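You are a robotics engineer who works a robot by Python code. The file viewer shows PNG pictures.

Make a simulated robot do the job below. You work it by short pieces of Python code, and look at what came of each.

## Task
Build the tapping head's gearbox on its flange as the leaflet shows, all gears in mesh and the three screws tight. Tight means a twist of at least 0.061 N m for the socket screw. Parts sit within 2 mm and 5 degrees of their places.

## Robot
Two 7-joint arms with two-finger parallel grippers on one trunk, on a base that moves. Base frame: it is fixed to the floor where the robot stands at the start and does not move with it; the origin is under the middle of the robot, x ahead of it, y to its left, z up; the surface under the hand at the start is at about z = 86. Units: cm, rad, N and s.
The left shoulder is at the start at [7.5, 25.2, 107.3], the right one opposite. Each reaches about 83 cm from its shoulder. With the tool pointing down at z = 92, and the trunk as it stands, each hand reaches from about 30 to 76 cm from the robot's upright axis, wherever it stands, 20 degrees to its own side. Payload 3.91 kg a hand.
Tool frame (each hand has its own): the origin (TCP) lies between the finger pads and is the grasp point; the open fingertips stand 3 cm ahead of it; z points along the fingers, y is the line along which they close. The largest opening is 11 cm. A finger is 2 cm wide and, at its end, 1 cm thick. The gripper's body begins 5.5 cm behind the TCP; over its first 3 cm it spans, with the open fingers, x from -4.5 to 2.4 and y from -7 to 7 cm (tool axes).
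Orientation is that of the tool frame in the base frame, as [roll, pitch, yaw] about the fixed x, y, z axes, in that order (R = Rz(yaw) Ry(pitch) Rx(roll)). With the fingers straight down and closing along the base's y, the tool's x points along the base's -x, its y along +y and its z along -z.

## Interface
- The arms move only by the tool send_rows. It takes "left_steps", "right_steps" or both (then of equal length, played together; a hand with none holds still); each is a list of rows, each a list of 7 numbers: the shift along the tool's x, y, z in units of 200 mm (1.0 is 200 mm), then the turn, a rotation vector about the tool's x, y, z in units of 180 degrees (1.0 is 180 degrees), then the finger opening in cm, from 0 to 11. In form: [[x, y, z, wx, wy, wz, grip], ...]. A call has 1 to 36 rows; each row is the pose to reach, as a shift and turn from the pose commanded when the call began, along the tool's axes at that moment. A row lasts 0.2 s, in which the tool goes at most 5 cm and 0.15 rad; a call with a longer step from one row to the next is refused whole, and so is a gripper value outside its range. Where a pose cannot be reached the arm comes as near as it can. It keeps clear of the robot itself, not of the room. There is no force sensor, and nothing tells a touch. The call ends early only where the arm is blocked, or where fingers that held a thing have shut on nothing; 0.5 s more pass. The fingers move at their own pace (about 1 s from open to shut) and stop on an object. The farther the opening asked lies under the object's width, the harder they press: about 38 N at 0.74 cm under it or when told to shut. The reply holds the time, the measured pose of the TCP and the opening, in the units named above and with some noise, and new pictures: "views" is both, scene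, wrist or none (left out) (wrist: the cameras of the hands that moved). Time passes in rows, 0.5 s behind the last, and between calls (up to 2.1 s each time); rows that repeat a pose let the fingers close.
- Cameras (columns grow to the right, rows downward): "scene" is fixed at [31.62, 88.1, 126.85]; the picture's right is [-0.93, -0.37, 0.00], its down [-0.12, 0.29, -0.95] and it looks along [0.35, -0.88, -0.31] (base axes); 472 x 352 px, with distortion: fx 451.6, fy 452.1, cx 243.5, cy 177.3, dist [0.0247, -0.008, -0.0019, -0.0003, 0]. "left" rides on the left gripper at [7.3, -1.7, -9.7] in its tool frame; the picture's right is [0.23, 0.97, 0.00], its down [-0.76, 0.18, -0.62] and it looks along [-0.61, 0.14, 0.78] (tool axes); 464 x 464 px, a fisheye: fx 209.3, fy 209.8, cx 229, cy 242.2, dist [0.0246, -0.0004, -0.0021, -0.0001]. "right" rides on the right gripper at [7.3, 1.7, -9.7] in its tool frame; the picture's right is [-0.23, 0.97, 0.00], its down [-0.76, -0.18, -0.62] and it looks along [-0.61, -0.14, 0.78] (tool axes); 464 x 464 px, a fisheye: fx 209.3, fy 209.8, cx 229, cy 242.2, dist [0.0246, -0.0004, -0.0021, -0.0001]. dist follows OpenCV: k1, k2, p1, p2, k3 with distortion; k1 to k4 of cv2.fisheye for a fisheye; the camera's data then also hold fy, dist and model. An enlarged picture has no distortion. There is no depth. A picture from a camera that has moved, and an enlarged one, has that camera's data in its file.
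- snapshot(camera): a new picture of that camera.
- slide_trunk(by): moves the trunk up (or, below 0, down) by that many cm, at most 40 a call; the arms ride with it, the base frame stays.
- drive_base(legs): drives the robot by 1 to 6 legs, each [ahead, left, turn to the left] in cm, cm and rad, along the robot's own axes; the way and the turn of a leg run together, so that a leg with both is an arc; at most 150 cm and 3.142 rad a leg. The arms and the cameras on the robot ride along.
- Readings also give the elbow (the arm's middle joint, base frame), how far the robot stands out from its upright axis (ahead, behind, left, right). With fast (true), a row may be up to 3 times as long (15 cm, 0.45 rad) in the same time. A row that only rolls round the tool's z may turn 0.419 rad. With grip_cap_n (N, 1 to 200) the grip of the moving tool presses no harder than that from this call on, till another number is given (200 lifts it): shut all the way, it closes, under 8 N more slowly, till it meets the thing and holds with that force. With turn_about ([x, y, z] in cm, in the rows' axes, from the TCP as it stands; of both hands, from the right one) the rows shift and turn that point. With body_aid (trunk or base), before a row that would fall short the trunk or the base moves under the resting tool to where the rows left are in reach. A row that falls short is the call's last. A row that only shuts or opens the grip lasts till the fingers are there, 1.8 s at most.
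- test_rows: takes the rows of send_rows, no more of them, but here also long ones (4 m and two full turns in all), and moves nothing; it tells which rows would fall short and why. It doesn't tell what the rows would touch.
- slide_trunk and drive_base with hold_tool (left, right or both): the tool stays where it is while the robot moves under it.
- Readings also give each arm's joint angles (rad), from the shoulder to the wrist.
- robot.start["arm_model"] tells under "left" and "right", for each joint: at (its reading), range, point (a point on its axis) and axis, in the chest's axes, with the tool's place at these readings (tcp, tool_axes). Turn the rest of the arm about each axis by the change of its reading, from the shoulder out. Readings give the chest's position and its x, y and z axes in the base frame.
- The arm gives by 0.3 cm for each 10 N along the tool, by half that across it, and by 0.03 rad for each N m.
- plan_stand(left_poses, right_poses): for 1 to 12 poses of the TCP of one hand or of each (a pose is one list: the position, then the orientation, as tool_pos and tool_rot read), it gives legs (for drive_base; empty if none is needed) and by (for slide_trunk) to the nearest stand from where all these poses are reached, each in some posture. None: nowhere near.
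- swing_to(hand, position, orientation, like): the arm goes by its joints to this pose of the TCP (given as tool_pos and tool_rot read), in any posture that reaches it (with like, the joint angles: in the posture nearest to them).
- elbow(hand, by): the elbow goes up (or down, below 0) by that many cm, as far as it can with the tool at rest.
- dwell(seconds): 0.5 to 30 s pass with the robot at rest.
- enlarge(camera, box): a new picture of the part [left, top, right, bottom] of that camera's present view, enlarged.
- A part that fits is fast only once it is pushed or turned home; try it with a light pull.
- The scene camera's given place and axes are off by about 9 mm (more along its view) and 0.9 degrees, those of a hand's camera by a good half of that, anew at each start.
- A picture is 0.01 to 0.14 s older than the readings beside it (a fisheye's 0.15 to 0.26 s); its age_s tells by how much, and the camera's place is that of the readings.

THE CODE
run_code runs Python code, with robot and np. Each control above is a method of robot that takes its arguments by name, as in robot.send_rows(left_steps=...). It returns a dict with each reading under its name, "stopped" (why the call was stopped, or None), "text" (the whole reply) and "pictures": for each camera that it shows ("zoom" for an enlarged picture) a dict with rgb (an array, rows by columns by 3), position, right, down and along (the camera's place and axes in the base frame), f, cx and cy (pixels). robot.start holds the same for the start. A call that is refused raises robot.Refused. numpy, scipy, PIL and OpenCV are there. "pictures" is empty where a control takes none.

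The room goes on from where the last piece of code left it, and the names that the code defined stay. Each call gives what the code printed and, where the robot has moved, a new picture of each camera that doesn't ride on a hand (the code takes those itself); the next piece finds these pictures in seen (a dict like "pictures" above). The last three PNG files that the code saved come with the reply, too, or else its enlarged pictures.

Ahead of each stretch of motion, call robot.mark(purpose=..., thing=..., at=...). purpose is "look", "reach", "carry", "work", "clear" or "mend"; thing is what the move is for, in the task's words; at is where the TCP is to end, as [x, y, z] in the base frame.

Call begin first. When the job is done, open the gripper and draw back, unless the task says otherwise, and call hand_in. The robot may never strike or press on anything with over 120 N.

Request:
begin()

```text
The code runs in /workdir/runs/start0.
time: 0.0
left_tool_pos: [32.87, 16.08, 116.43]
left_tool_rot: [-3.141, 0.0, 3.139]
left_grip_width: 11.0
left_joint angles: [2.613, 0.663, -1.154, 2.028, 2.295, -1.976, 1.606]
left_elbow: [31.7, 43.51, 121.55]
right_tool_pos: [40.26, -15.47, 113.95]
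right_tool_rot: [-3.141, 0.001, 3.141]
right_grip_width: 11.02
right_joint angles: [2.485, 0.614, -1.19, 1.876, -1.065, 2.011, -1.705]
right_elbow: [34.15, -41.8, 118.72]
trunk travel left (down, up): [-33.6, 17.8]
robot x, y, heading: [-0.38, -0.18, 0.001]
stands out: [45.1, 30.9, 50.9, 49.3]
chest position: [5.96, -0.09, 108.34]
chest axes: [[0.8517, 0.0, -0.524], [0.0, 1.0, 0.0], [0.524, 0.0, 0.8517]]
at 0 s; pictures: scene
```

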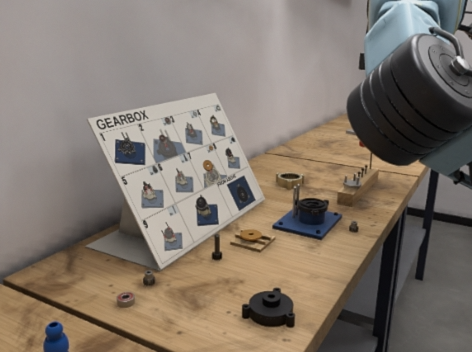

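```python
from PIL import Image
import json
def save(p,name,scale=1):
    im=Image.fromarray(p['rgb'])
    if scale!=1: im=im.resize((int(im.width*scale),int(im.height*scale)),Image.LANCZOS)
    im.save(name)
print({k:(v if k!='pictures' else list(v.keys())) for k,v in robot.start.items()})
r=robot.enlarge(camera='scene',box=[80,85,270,275]); 
z=r['pictures']['zoom']; print({k:v for k,v in z.items() if k!='rgb'}, z['rgb'].shape)
save(z,'leaf.png',2)
L0=robot.snapshot(camera='left')['pictures']['left']; R0=robot.snapshot(camera='right')['pictures']['right']
save(L0,'l.png',2); save(R0,'r.png',2)
print({k:v for k,v in L0.items() if k!='rgb'})
```

```text
{'stopped': None, 'text': 'time: 0.0\nleft_tool_pos: [32.87, 16.08, 116.43]\nleft_tool_rot: [-3.141, 0.0, 3.139]\nleft_grip_width: 11.0\nleft_joint angles: [2.613, 0.663, -1.154, 2.028, 2.295, -1.976, 1.606]\nleft_elbow: [31.7, 43.51, 121.55]\nright_tool_pos: [40.26, -15.47, 113.95]\nright_tool_rot: [-3.141, 0.001, 3.141]\nright_grip_width: 11.02\nright_joint angles: [2.485, 0.614, -1.19, 1.876, -1.065, 2.011, -1.705]\nright_elbow: [34.15, -41.8, 118.72]\ntrunk travel left (down, up): [-33.6, 17.8]\nrobot x, y, heading: [-0.38, -0.18, 0.001]\nstands out: [45.1, 30.9, 50.9, 49.3]\nchest position: [5.96, -0.09, 108.34]\nchest axes: [[0.8517, 0.0, -0.524], [0.0, 1.0, 0.0], [0.524, 0.0, 0.8517]]', 'time': 0.0, 'left_tool_pos': [32.87, 16.08, 116.43], 'left_tool_rot': [-3.141, 0.0, 3.139], 'left_grip_width': 11.0, 'left_joint angles': [2.613, 0.663, -1.154, 2.028, 2.295, -1.976, 1.606], 'left_elbow': [31.7, 43.51, 121.55], 'right_tool_pos': [40.26, -15.47, 113.95], 'right_tool_rot': [-3.141, 0.001, 3.141], 'right_grip_width': 11.02, 'right_joint angles': [2.485, 0.614, -1.19, 1.876, -1.065, 2.011, -1.705], 'right_elbow': [34.15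, -41.8, 118.72], 'trunk travel left (down, up)': [-33.6, 17.8], 'robot x, y, heading': [-0.38, -0.18, 0.001], 'stands out': [45.1, 30.9, 50.9, 49.3], 'chest position': [5.96, -0.09, 108.34], 'chest axes': [[0.8517, 0.0, -0.524], [0.0, 1.0, 0.0], [0.524, 0.0, 0.8517]], 'pictures': ['scene', 'right', 'left'], 'arm_model': {'left': {'at': [2.61346, 0.66392, -1.15436, 2.02755, 2.29441, -1.97536, 1.6057], 'range': [[-1.15192, 2.96706], [-0.40143, 2.56563], [-2.56563, 2.56563], [0.03491, 2.51327], [-2.86234, 2.86234], [-2.00713, 2.00713], [-3.00197, 3.00197]], 'point': [[2.0, 18.2, 0.0], [2.0, 25.2, 0.0], [5.96, 31.35, 6.79], [15.01, 43.55, 24.71], [13.7, 35.23, 30.6], [8.81, 16.05, 37.28], [11.69, 16.04, 32.6]], 'axis': [[0.0, -1.0, 0.0], [-0.8638, 0.0, 0.5039], [-0.3968, -0.6163, -0.6803], [0.9156, -0.3186, -0.2455], [0.2337, 0.9182, -0.3199], [-0.8515, 0.0344, -0.5233], [-0.5235, 0.0013, 0.852]], 'slides': [False, False, False, False, False, False, False], 'tcp': [18.76, 16.02, 21.09], 'tool_axes': [[-0.852, -0.0005, -0.5235], [0.0003, 1.0, -0.0014], [0.5235, -0.0013, -0.852]]}, 'right': {'at': [2.48517, 0.61401, -1.19014, 1.8764, -1.06535, 2.00992, -1.70484], 'range': [[-1.15192, 2.96706], [-0.40143, 2.56563], [-2.56563, 2.56563], [0.03491, 2.51327], [-2.86234, 2.86234], [-2.00713, 2.00713], [-3.00197, 3.00197]], 'point': [[2.0, -18.2, 0.0], [2.0, -25.2, 0.0], [6.98, -30.95, 6.47], [18.7, -42.1, 23.5], [18.98, -34.24, 30.12], [16.48, -15.5, 39.01], [19.36, -15.5, 34.32]], 'axis': [[0.0, -1.0, 0.0], [0.7922, 0.0, -0.6103], [0.4988, -0.5761, 0.6475], [-0.8661, -0.3036, 0.3971], [-0.1195, 0.8971, 0.4254], [-0.844, 0.1338, -0.5193], [0.524, -0.0003, -0.8517]], 'slides': [False, False, False, False, False, False, False], 'tcp': [26.44, -15.51, 22.83], 'tool_axes': [[-0.8517, 0.0003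, -0.524], [0.0004, 1.0, -0.0001], [0.524, -0.0003, -0.8517]]}}}
{'position': array([ 31.62,  88.1 , 126.85]), 'right': array([-0.9278, -0.3731,  0.    ]), 'down': array([-0.1172,  0.2915, -0.9494]), 'along': array([ 0.3542, -0.8808, -0.3142]), 'f': 835.8, 'cx': 362.2, 'cy': 170.1, 'age_s': 0.093} (351, 472, 3)
{'position': array([ 25.49,  14.27, 126.05]), 'right': array([-0.2268,  0.9739, -0.001 ]), 'down': array([0.7621, 0.1781, 0.6226]), 'along': array([ 0.6065,  0.1405, -0.7826]), 'f': 209.3, 'cx': 229.0, 'cy': 242.2, 'fy': 209.8, 'dist': array([ 0.0246, -0.0004, -0.0021, -0.0001]), 'model': 'fisheye', 'age_s': 0.231}
at 0 s; pictures: leaf.png, l.png, r.png
```

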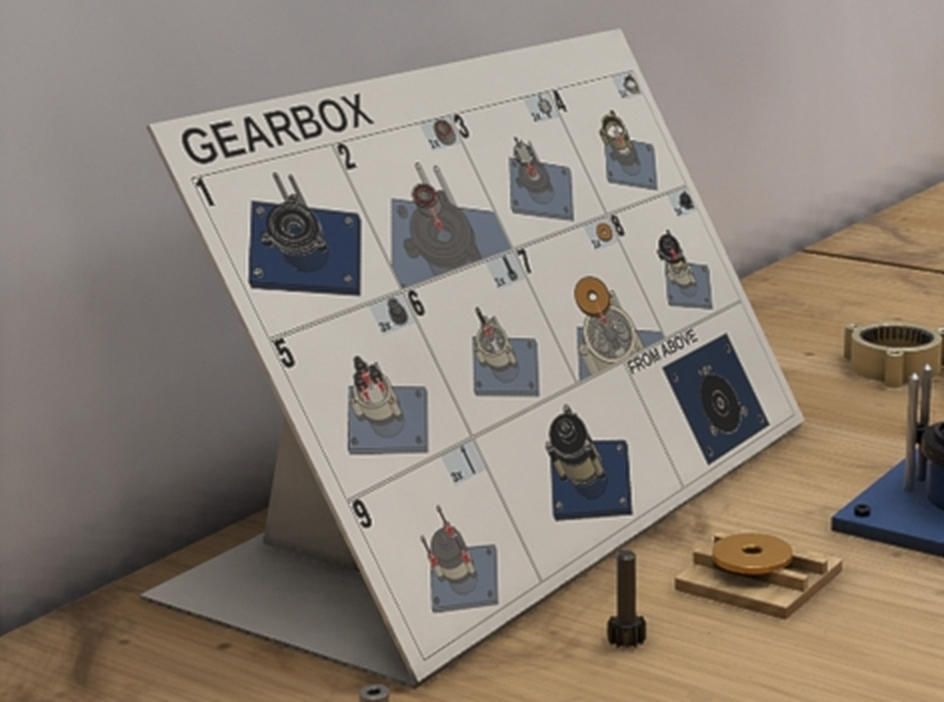

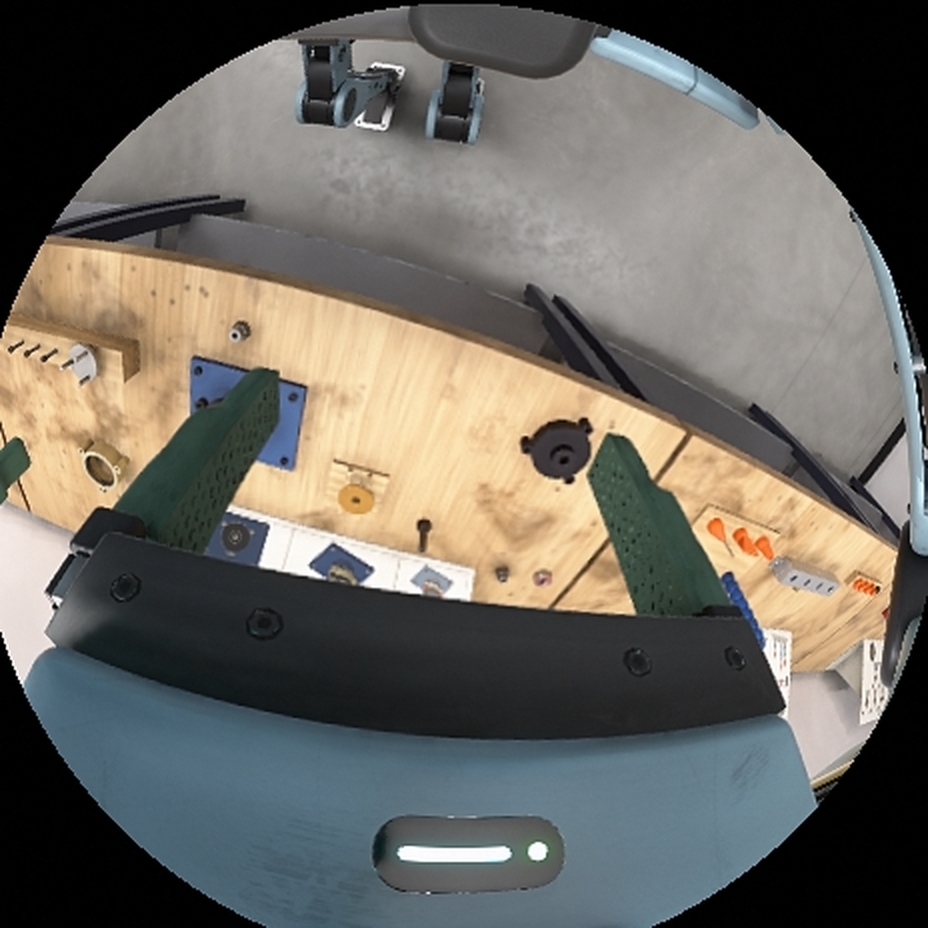

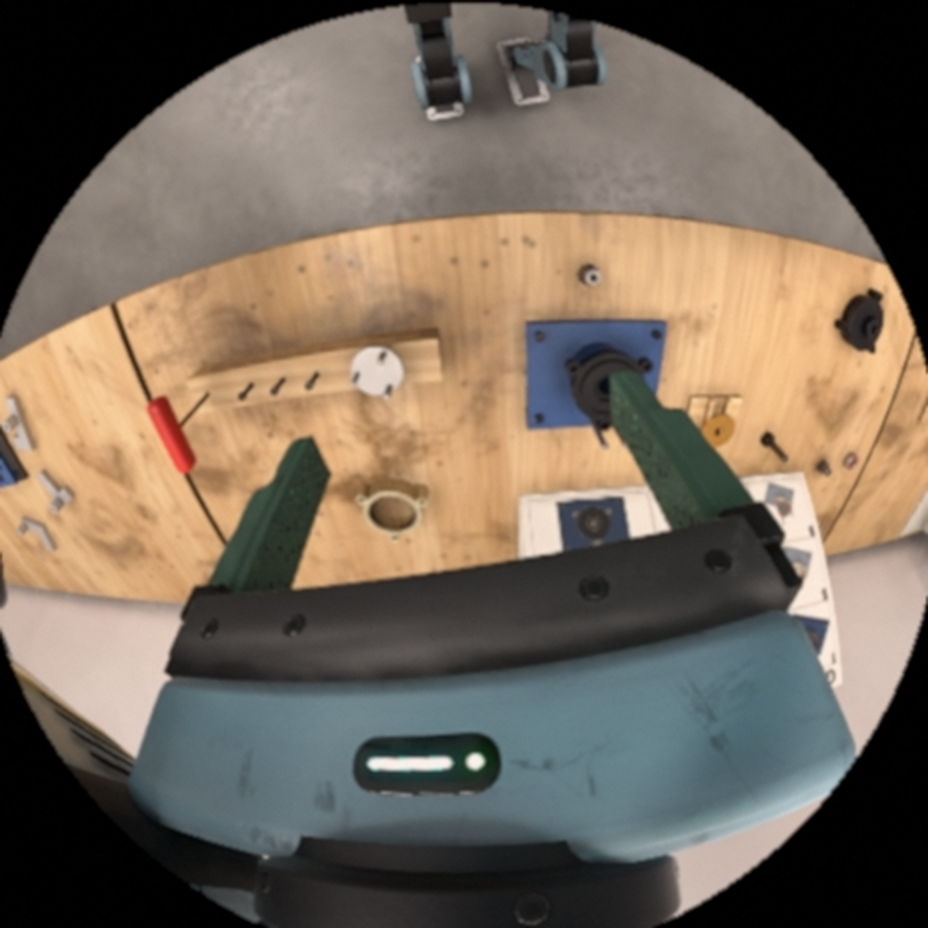

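```python
def zoom(cam,box,name=None,scale=2):
    z=robot.enlarge(camera=cam,box=[int(b) for b in box])['pictures']['zoom']
    if name: save(z,name,scale)
    return z
zoom('scene',[95,110,174,169],'a.png');zoom('scene',[160,100,239,159],'b.png');zoom('scene',[115,158,194,217],'c.png')
```

```text
at 0 s; pictures: a.png, b.png, c.png
```

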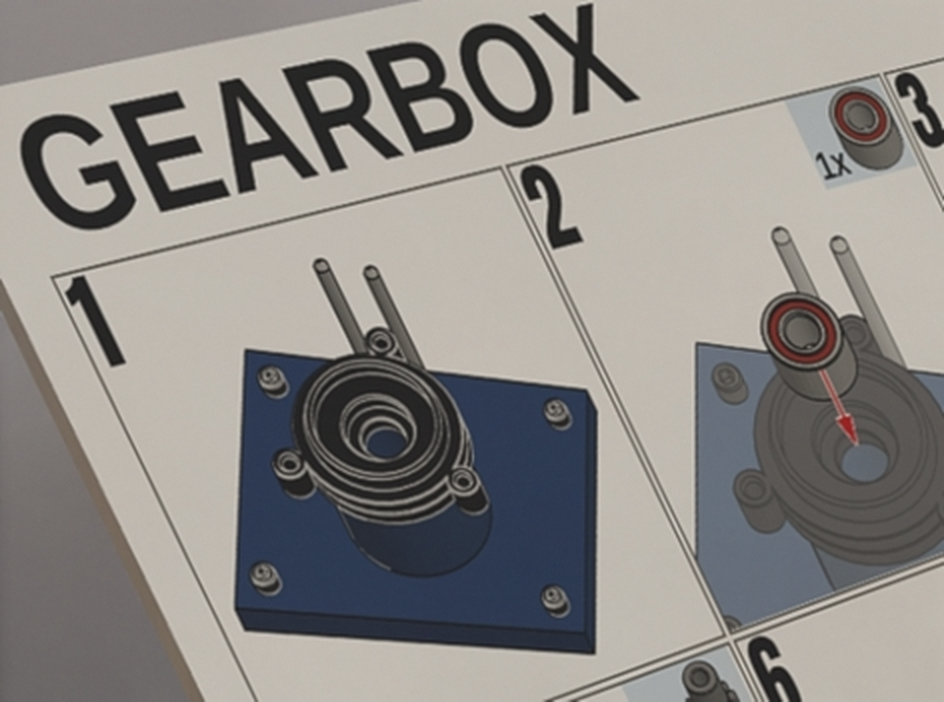

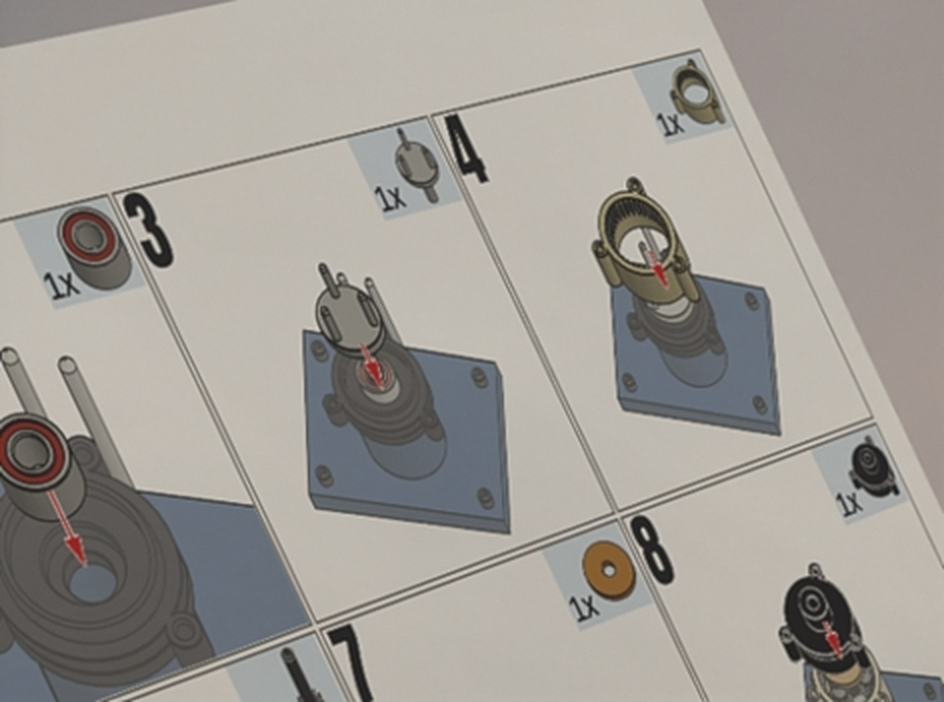

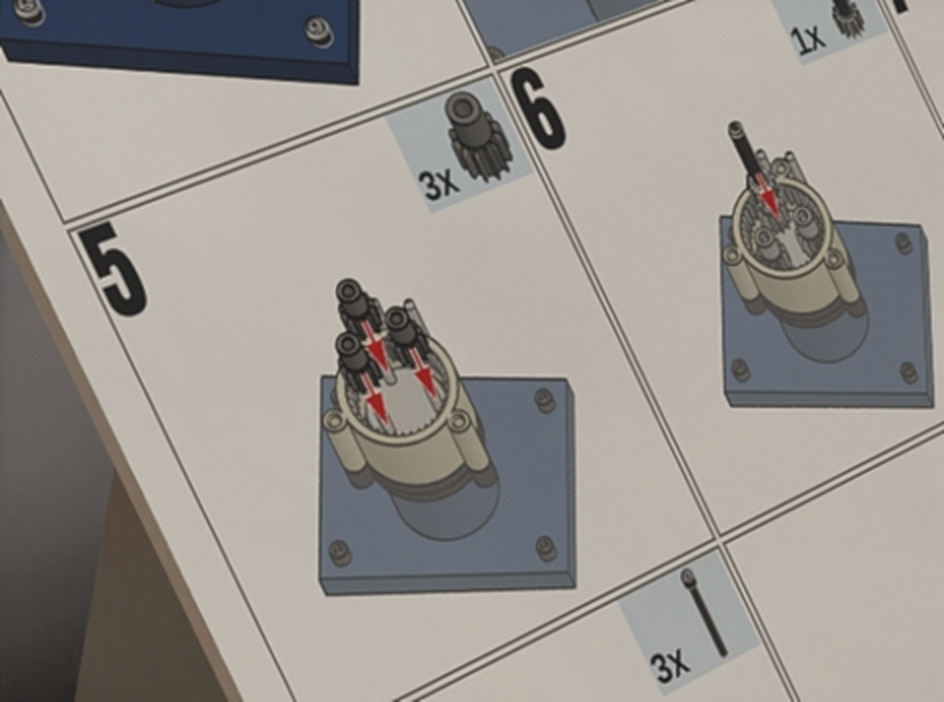

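```python
zoom('scene',[175,135,254,194],'a.png');zoom('scene',[135,200,214,259],'b.png');zoom('scene',[185,170,264,229],'c.png')
```

```text
at 0 s; pictures: a.png, b.png, c.png
```

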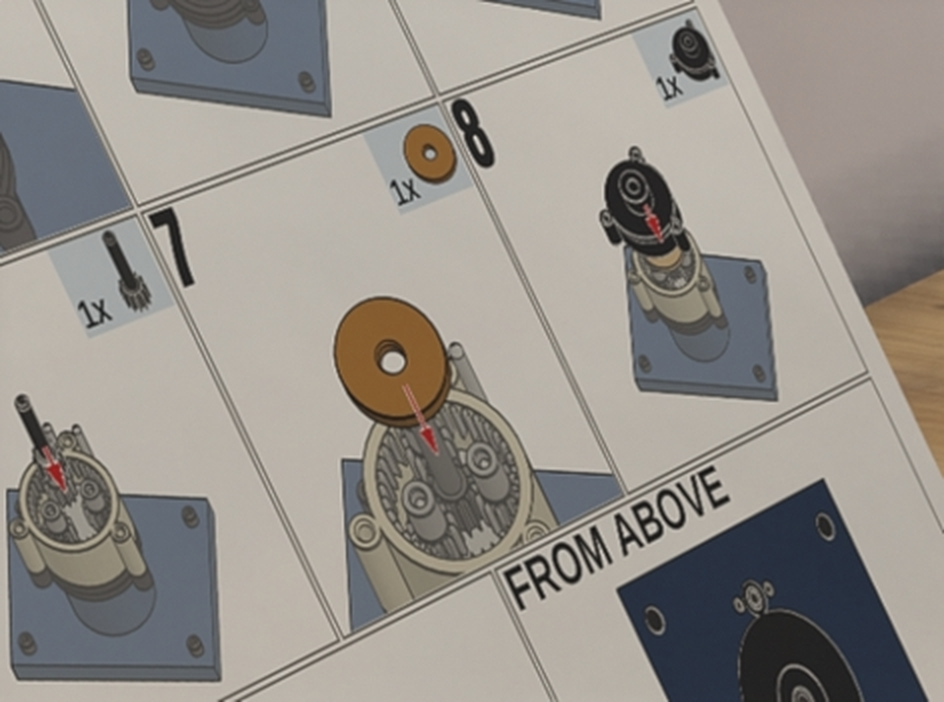

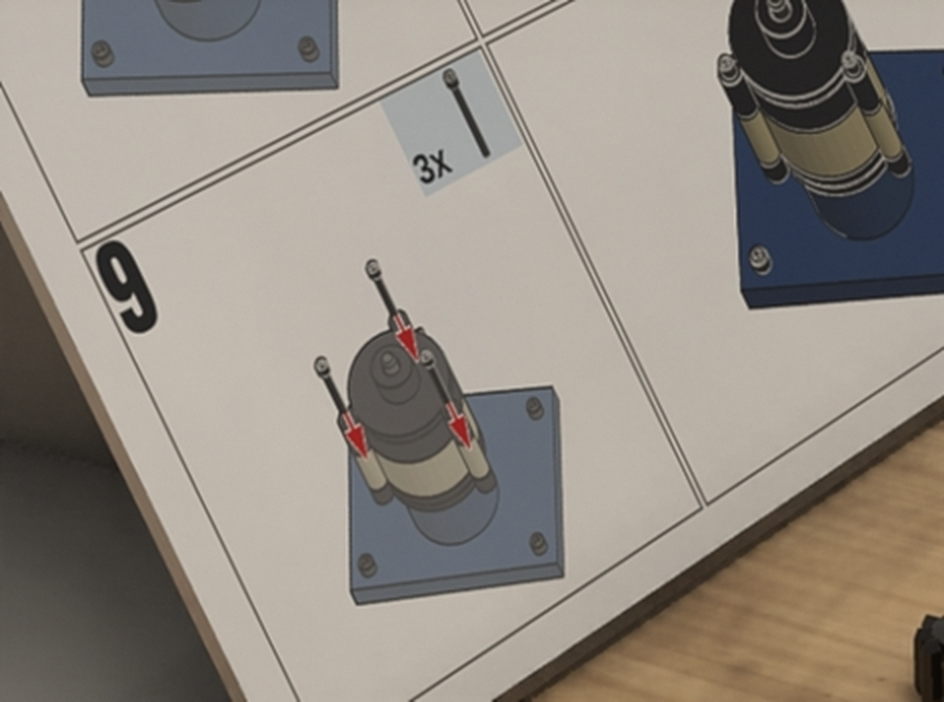

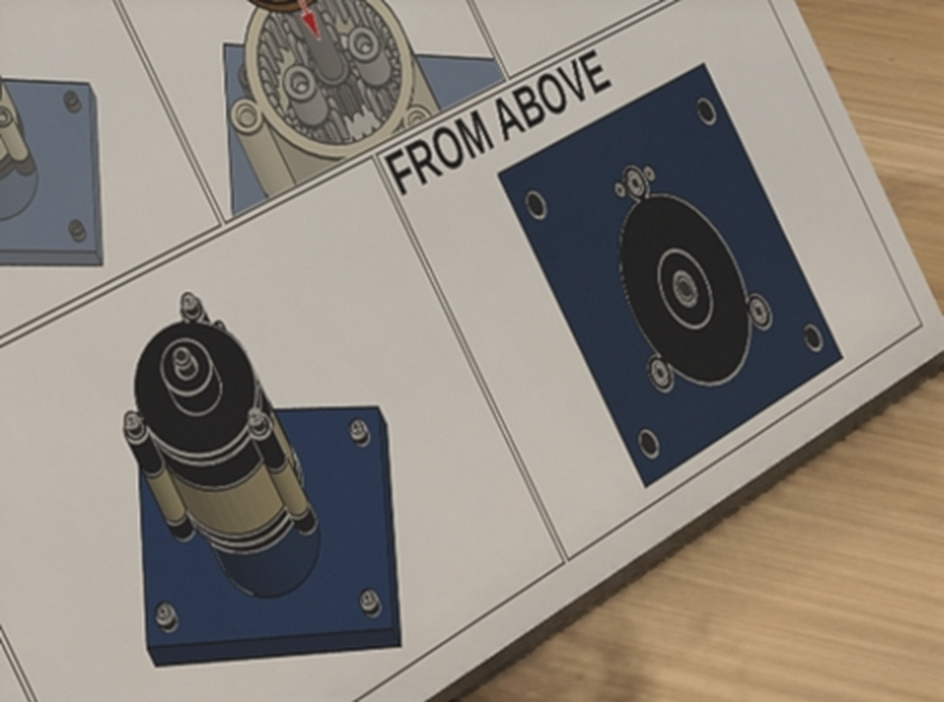

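```python
ZS={}
ZS['fl']=zoom('scene',[270,180,349,239],'a.png');ZS['rack']=zoom('scene',[320,150,399,209],'b.png');ZS['sun']=zoom('scene',[200,210,279,269],'c.png')
```

```text
at 0 s; pictures: a.png, b.png, c.png
```

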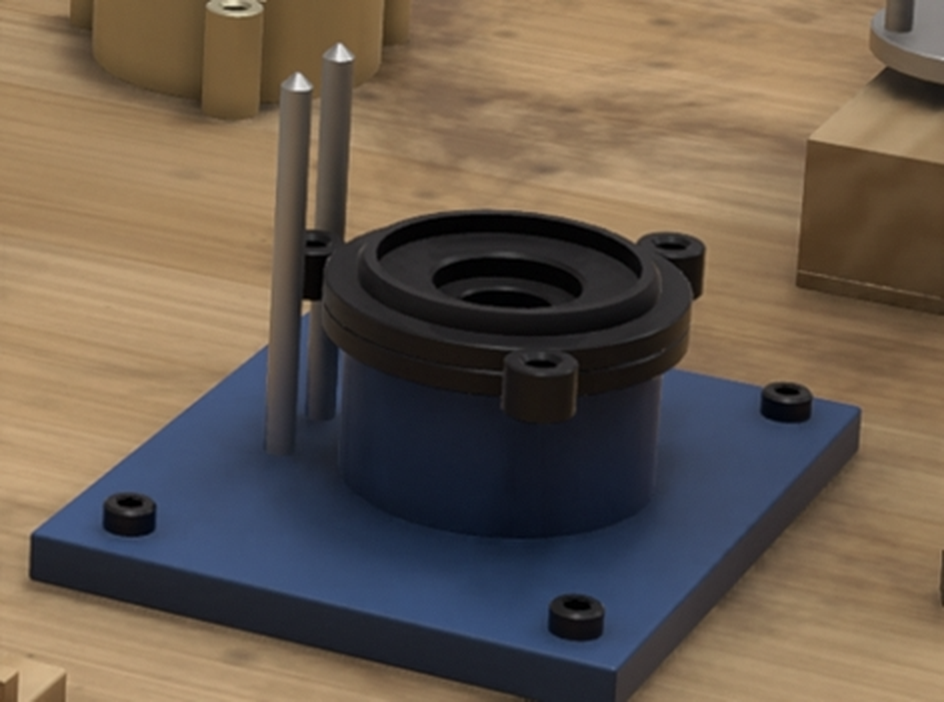

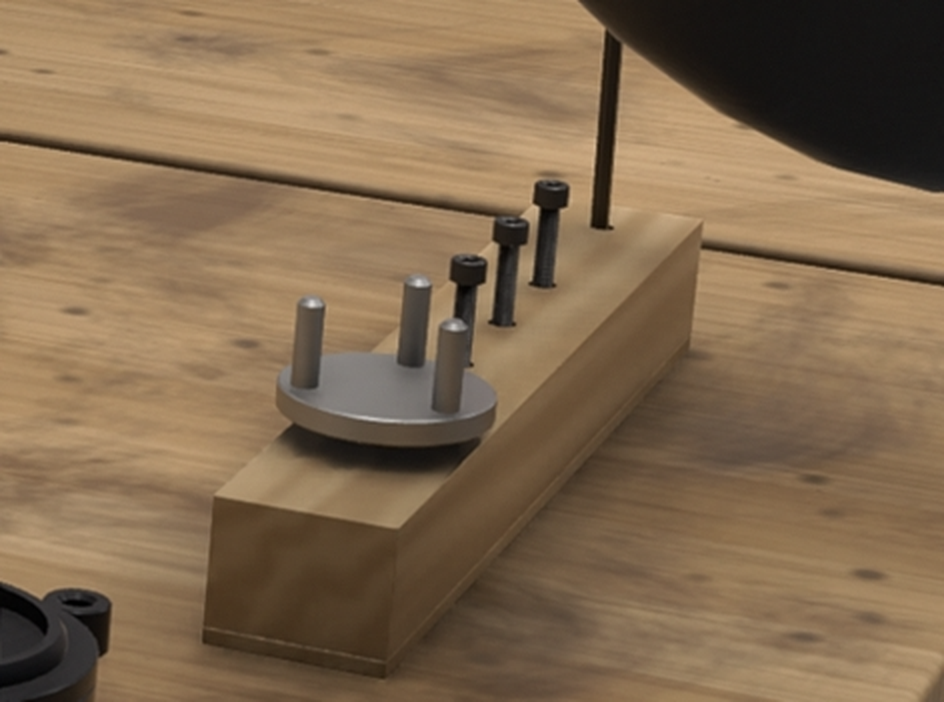

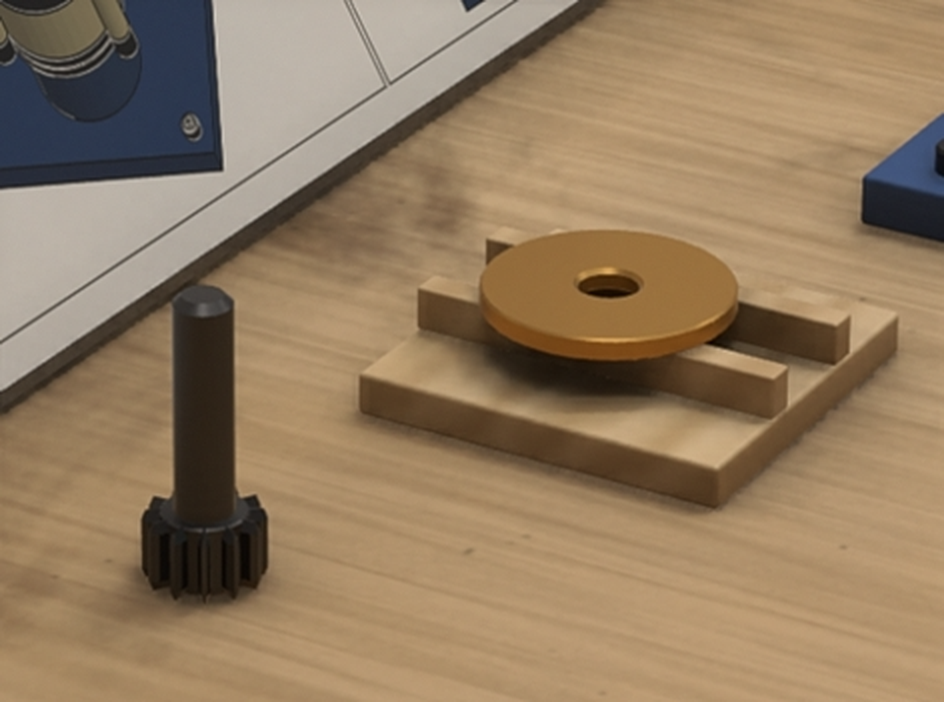

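```python
ZS['bear']=zoom('scene',[100,258,179,317],'a.png');ZS['cover']=zoom('scene',[230,278,309,337],'b.png');ZS['ring']=zoom('scene',[255,155,334,214],'c.png')
```

```text
at 0 s; pictures: a.png, b.png, c.png
```

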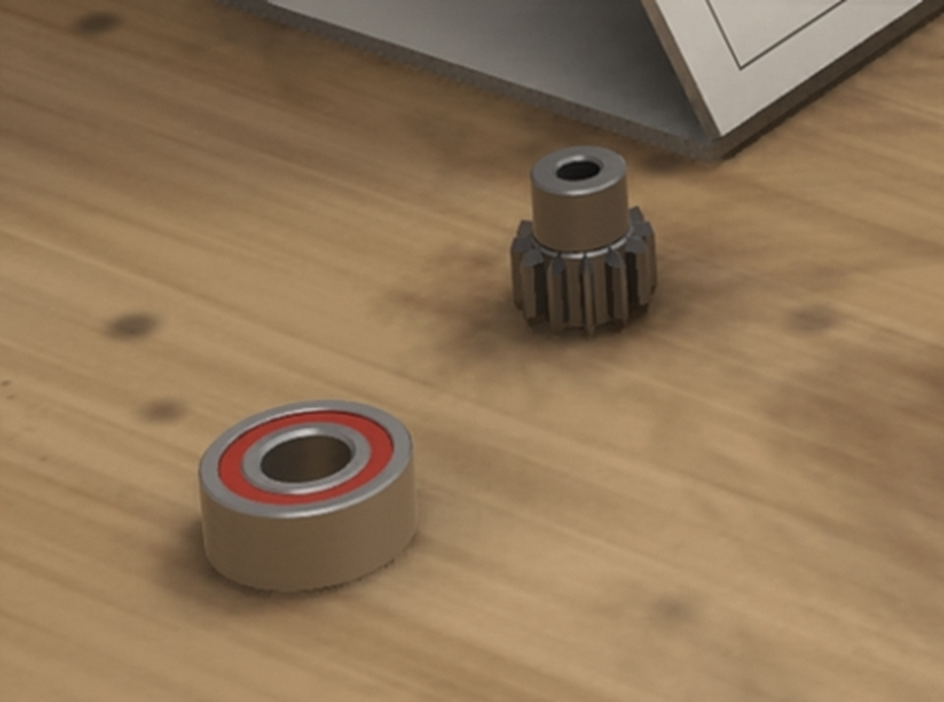

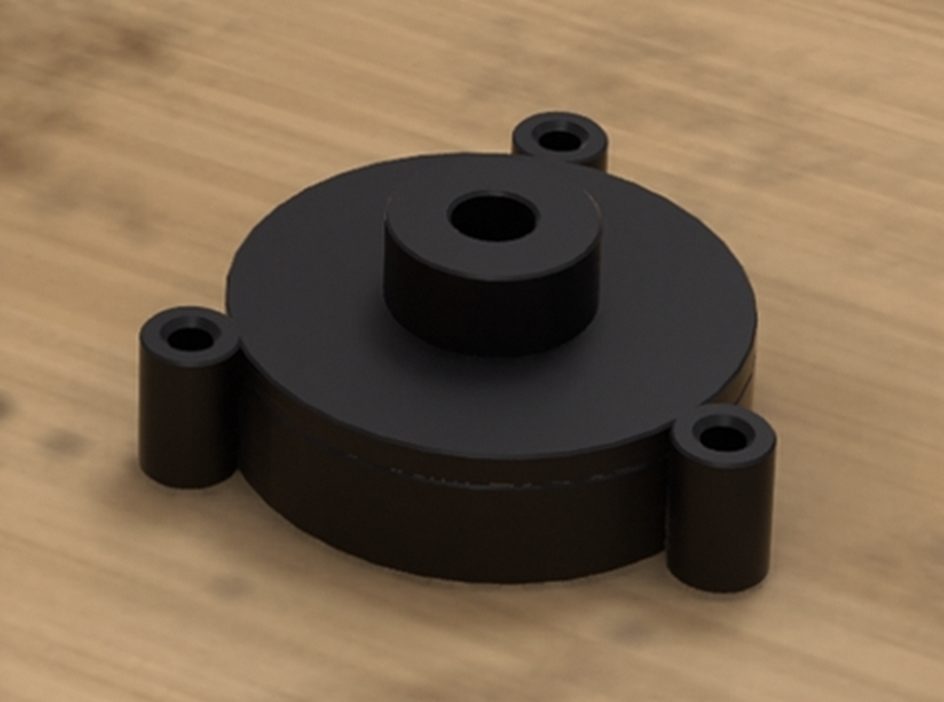

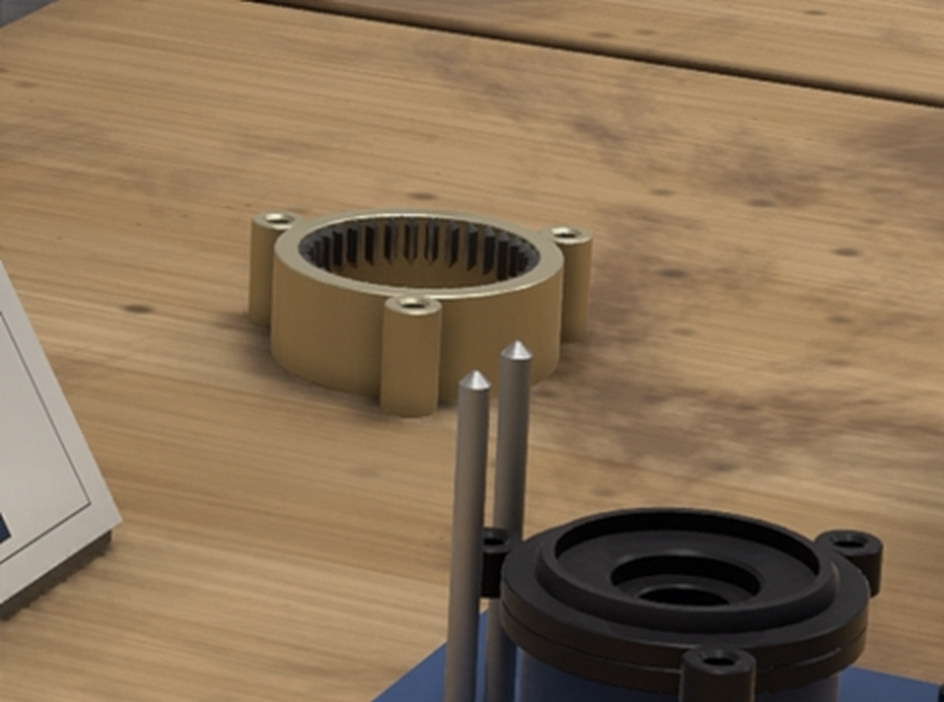

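```python
ZS['pl']=zoom('scene',[250,130,430,265],'a.png');ZL1=zoom('left',[60,130,220,290],'b.png');ZR1=zoom('right',[240,110,380,250],'c.png')
```

```text
at 0 s; pictures: a.png, b.png, c.png
```

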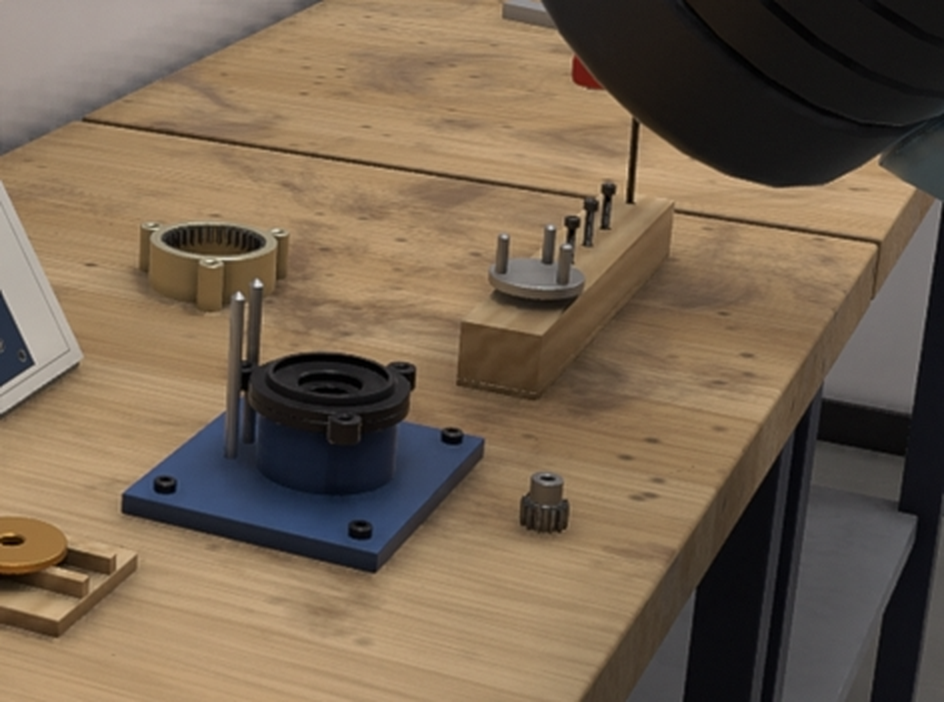

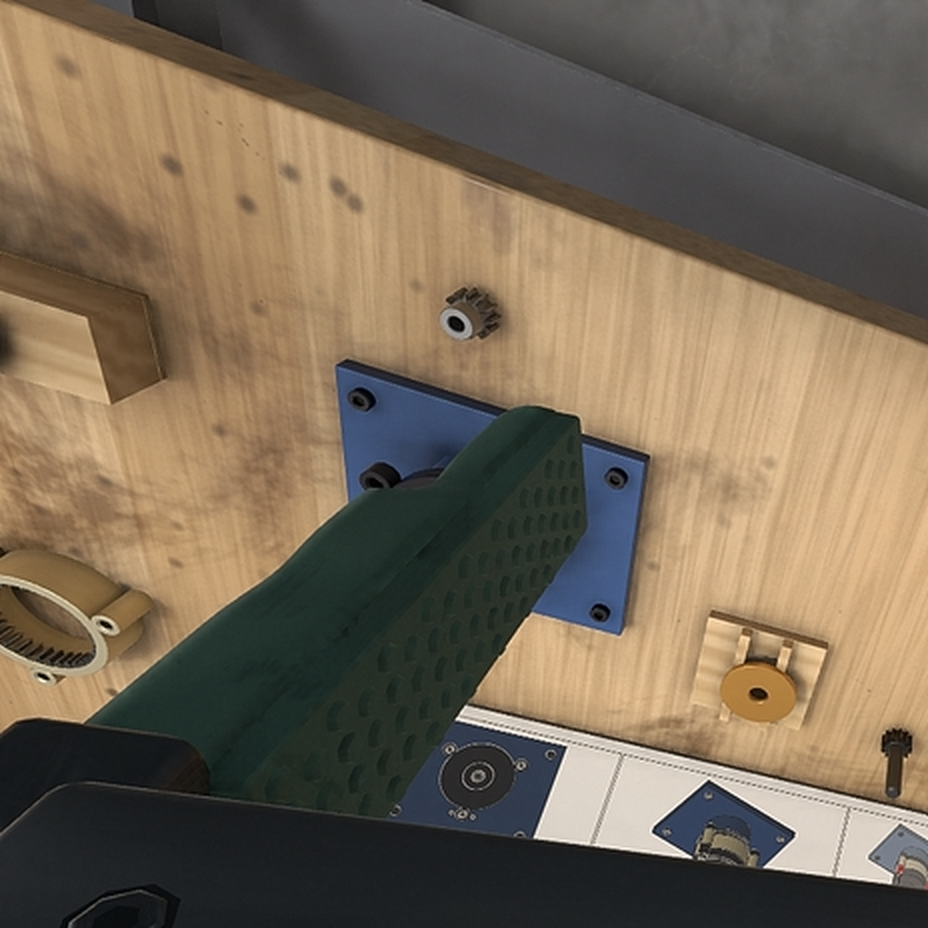

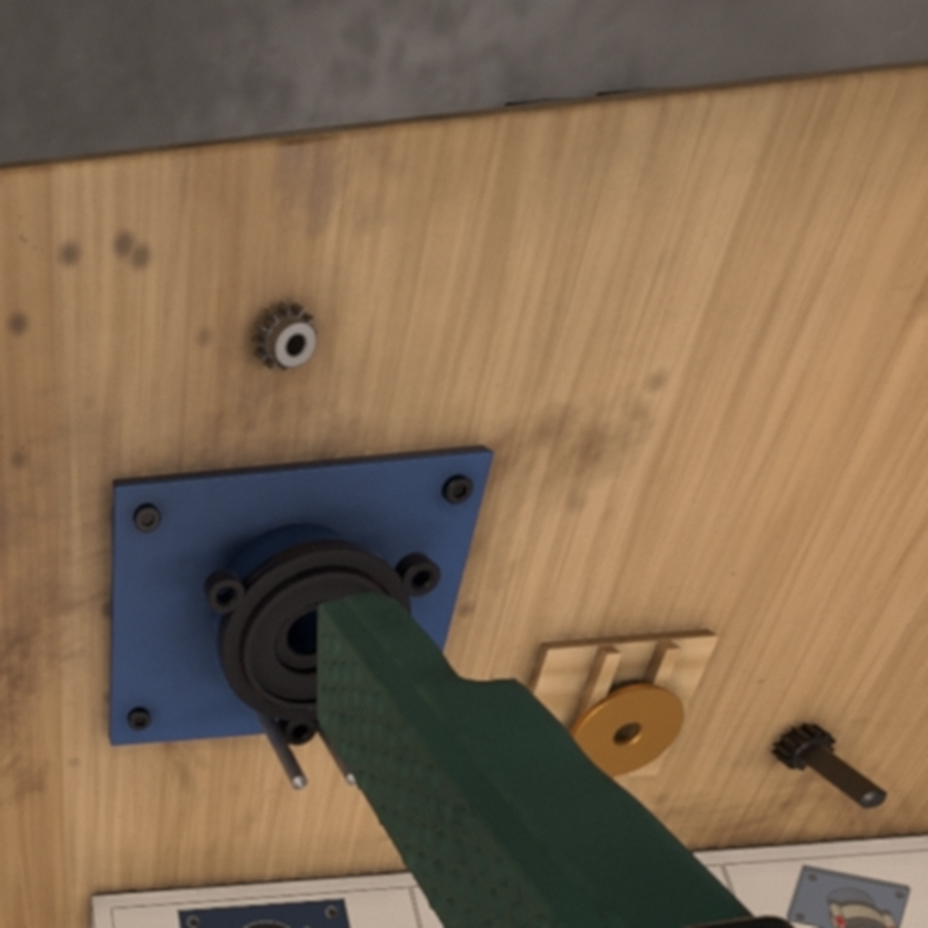

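```python
import cv2
from scipy.spatial.transform import Rotation as Rot
from scipy.optimize import least_squares
np.set_printoptions(precision=3,suppress=True,linewidth=150)
def ray(p,u,v):
    fy=p.get('fy',p['f'])
    if p.get('model')=='fisheye':
        x=(u-p['cx'])/p['f'];y=(v-p['cy'])/fy;td=np.hypot(x,y);k=p['dist'];t=td
        for i in range(20): t=td/(1+k[0]*t**2+k[1]*t**4+k[2]*t**6+k[3]*t**8)
        d=np.array([x/td*np.sin(t),y/td*np.sin(t),np.cos(t)])
    elif 'dist' in p:
        K=np.array([[p['f'],0,p['cx']],[0,fy,p['cy']],[0,0,1]])
        q=cv2.undistortPoints(np.array([[[u,v]]],float),K,np.array(p['dist'])).ravel(); d=np.array([q[0],q[1],1])
    else: d=np.array([(u-p['cx'])/p['f'],(v-p['cy'])/fy,1])
    w=d[0]*p['right']+d[1]*p['down']+d[2]*p['along']
    return np.array(p['position'],float),w/np.linalg.norm(w)
def hit(p,u,v,z,s=1):
    o,d=ray(p,(u+.5)/s-.5,(v+.5)/s-.5); return o+d*(z-o[2])/d[2]
def tri(obs):
    A=np.zeros((3,3));b=np.zeros(3)
    for o,d in obs:
        M=np.eye(3)-np.outer(d,d);A+=M;b+=M@o
    x=np.linalg.solve(A,b)
    return x,[round(float(np.linalg.norm(np.cross(x-o,d))),3) for o,d in obs]
for n,u,v,z in [('planetA',238,331,87),('cover',560,452,88),('planetB',503,574,87),('bear',542,577,87),('sun',424,526,87),('washer',356,498,87.3),('ring',101,466,88),('finger',612,450,86),('finger2',650,580,86),('carrier',82,362,90)]:
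    print(n,hit(L0,u,v,z,2))
for n,u,v,z in [('planetA',591,275,87),('cover',862,322,88),('planetB',824,466,87),('bear',850,461,87),('sun',768,440,87),('washer',718,430,87.3),('ring',393,511,88),('carrier',377,370,90),('flange',607,383,90.5)]:
    print('R',n,hit(R0,u,v,z,2))
zoom('scene',[0,200,200,351],'a.png');zoom('scene',[150,200,350,351],'b.png');zoom('left',[240,180,380,320],'c.png')
```

```text
planetA [41.286 -5.332 87.   ]
cover [47.854 31.052 88.   ]
planetB [70.475 31.402 87.   ]
bear [69.99  37.397 87.   ]
sun [63.408 18.459 87.   ]
washer [60.419  9.346 87.3  ]
ring [ 63.392 -30.285  88.   ]
finger [47.172 38.122 86.   ]
finger2 [68.858 56.873 86.   ]
carrier [ 45.599 -26.311  90.   ]
R planetA [41.367 -3.964 87.   ]
R cover [47.953 29.973 88.   ]
R planetB [69.779 30.762 87.   ]
R bear [70.057 36.677 87.   ]
R sun [63.146 18.298 87.   ]
R washer [60.081 10.088 87.3  ]
R ring [ 62.627 -28.47   88.   ]
R carrier [ 45.079 -23.886  90.   ]
R flange [50.4   -4.302 90.5  ]
at 0 s; pictures: a.png, b.png, c.png
```

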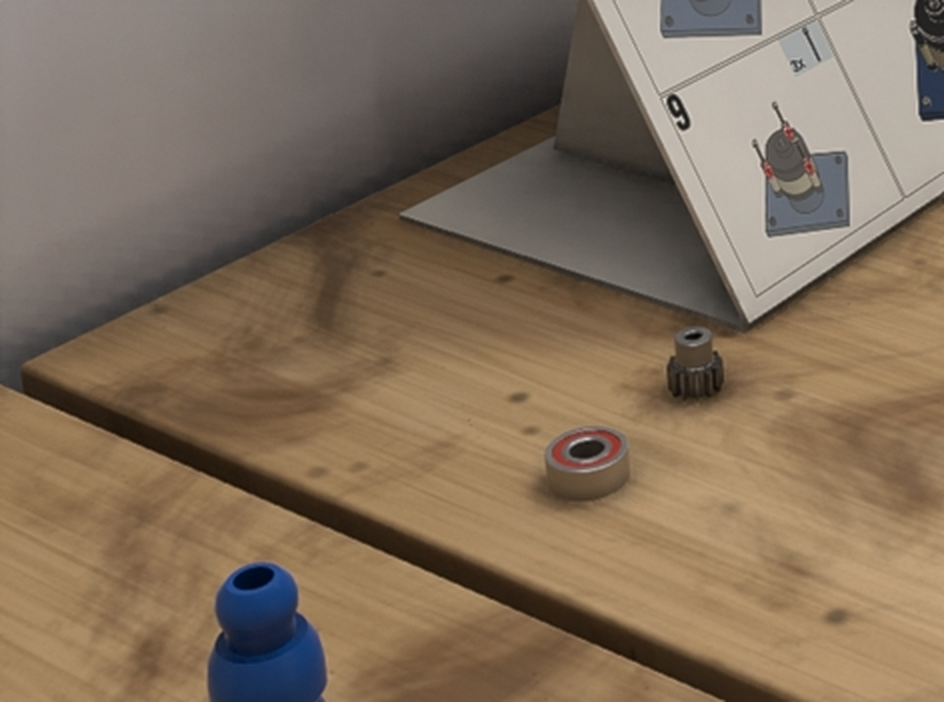

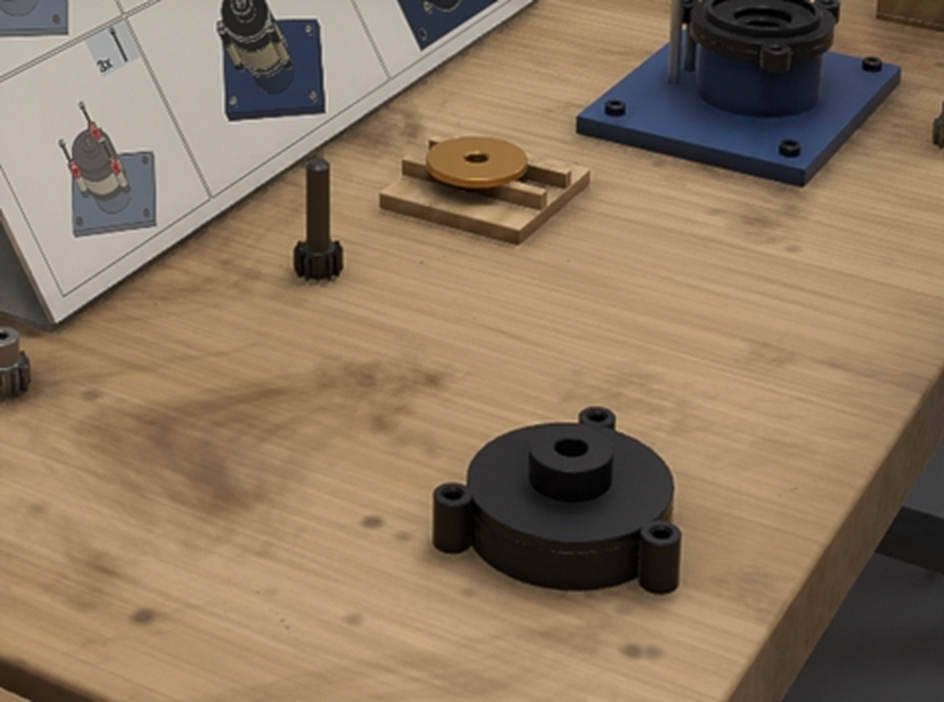

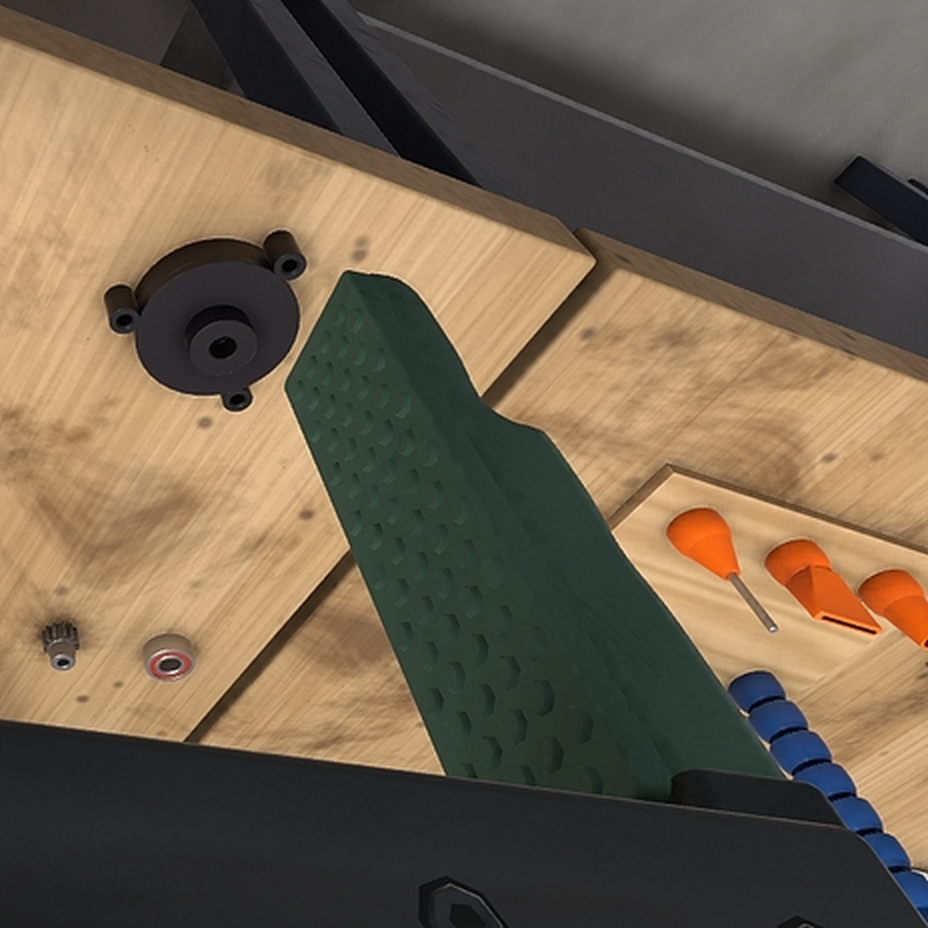

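```python
zoom('scene',[215,120,355,225],'a.png');zoom('left',[0,170,100,270],'b.png');ZR2=zoom('right',[70,140,240,310],'c.png')
```

```text
at 0 s; pictures: a.png, b.png, c.png
```

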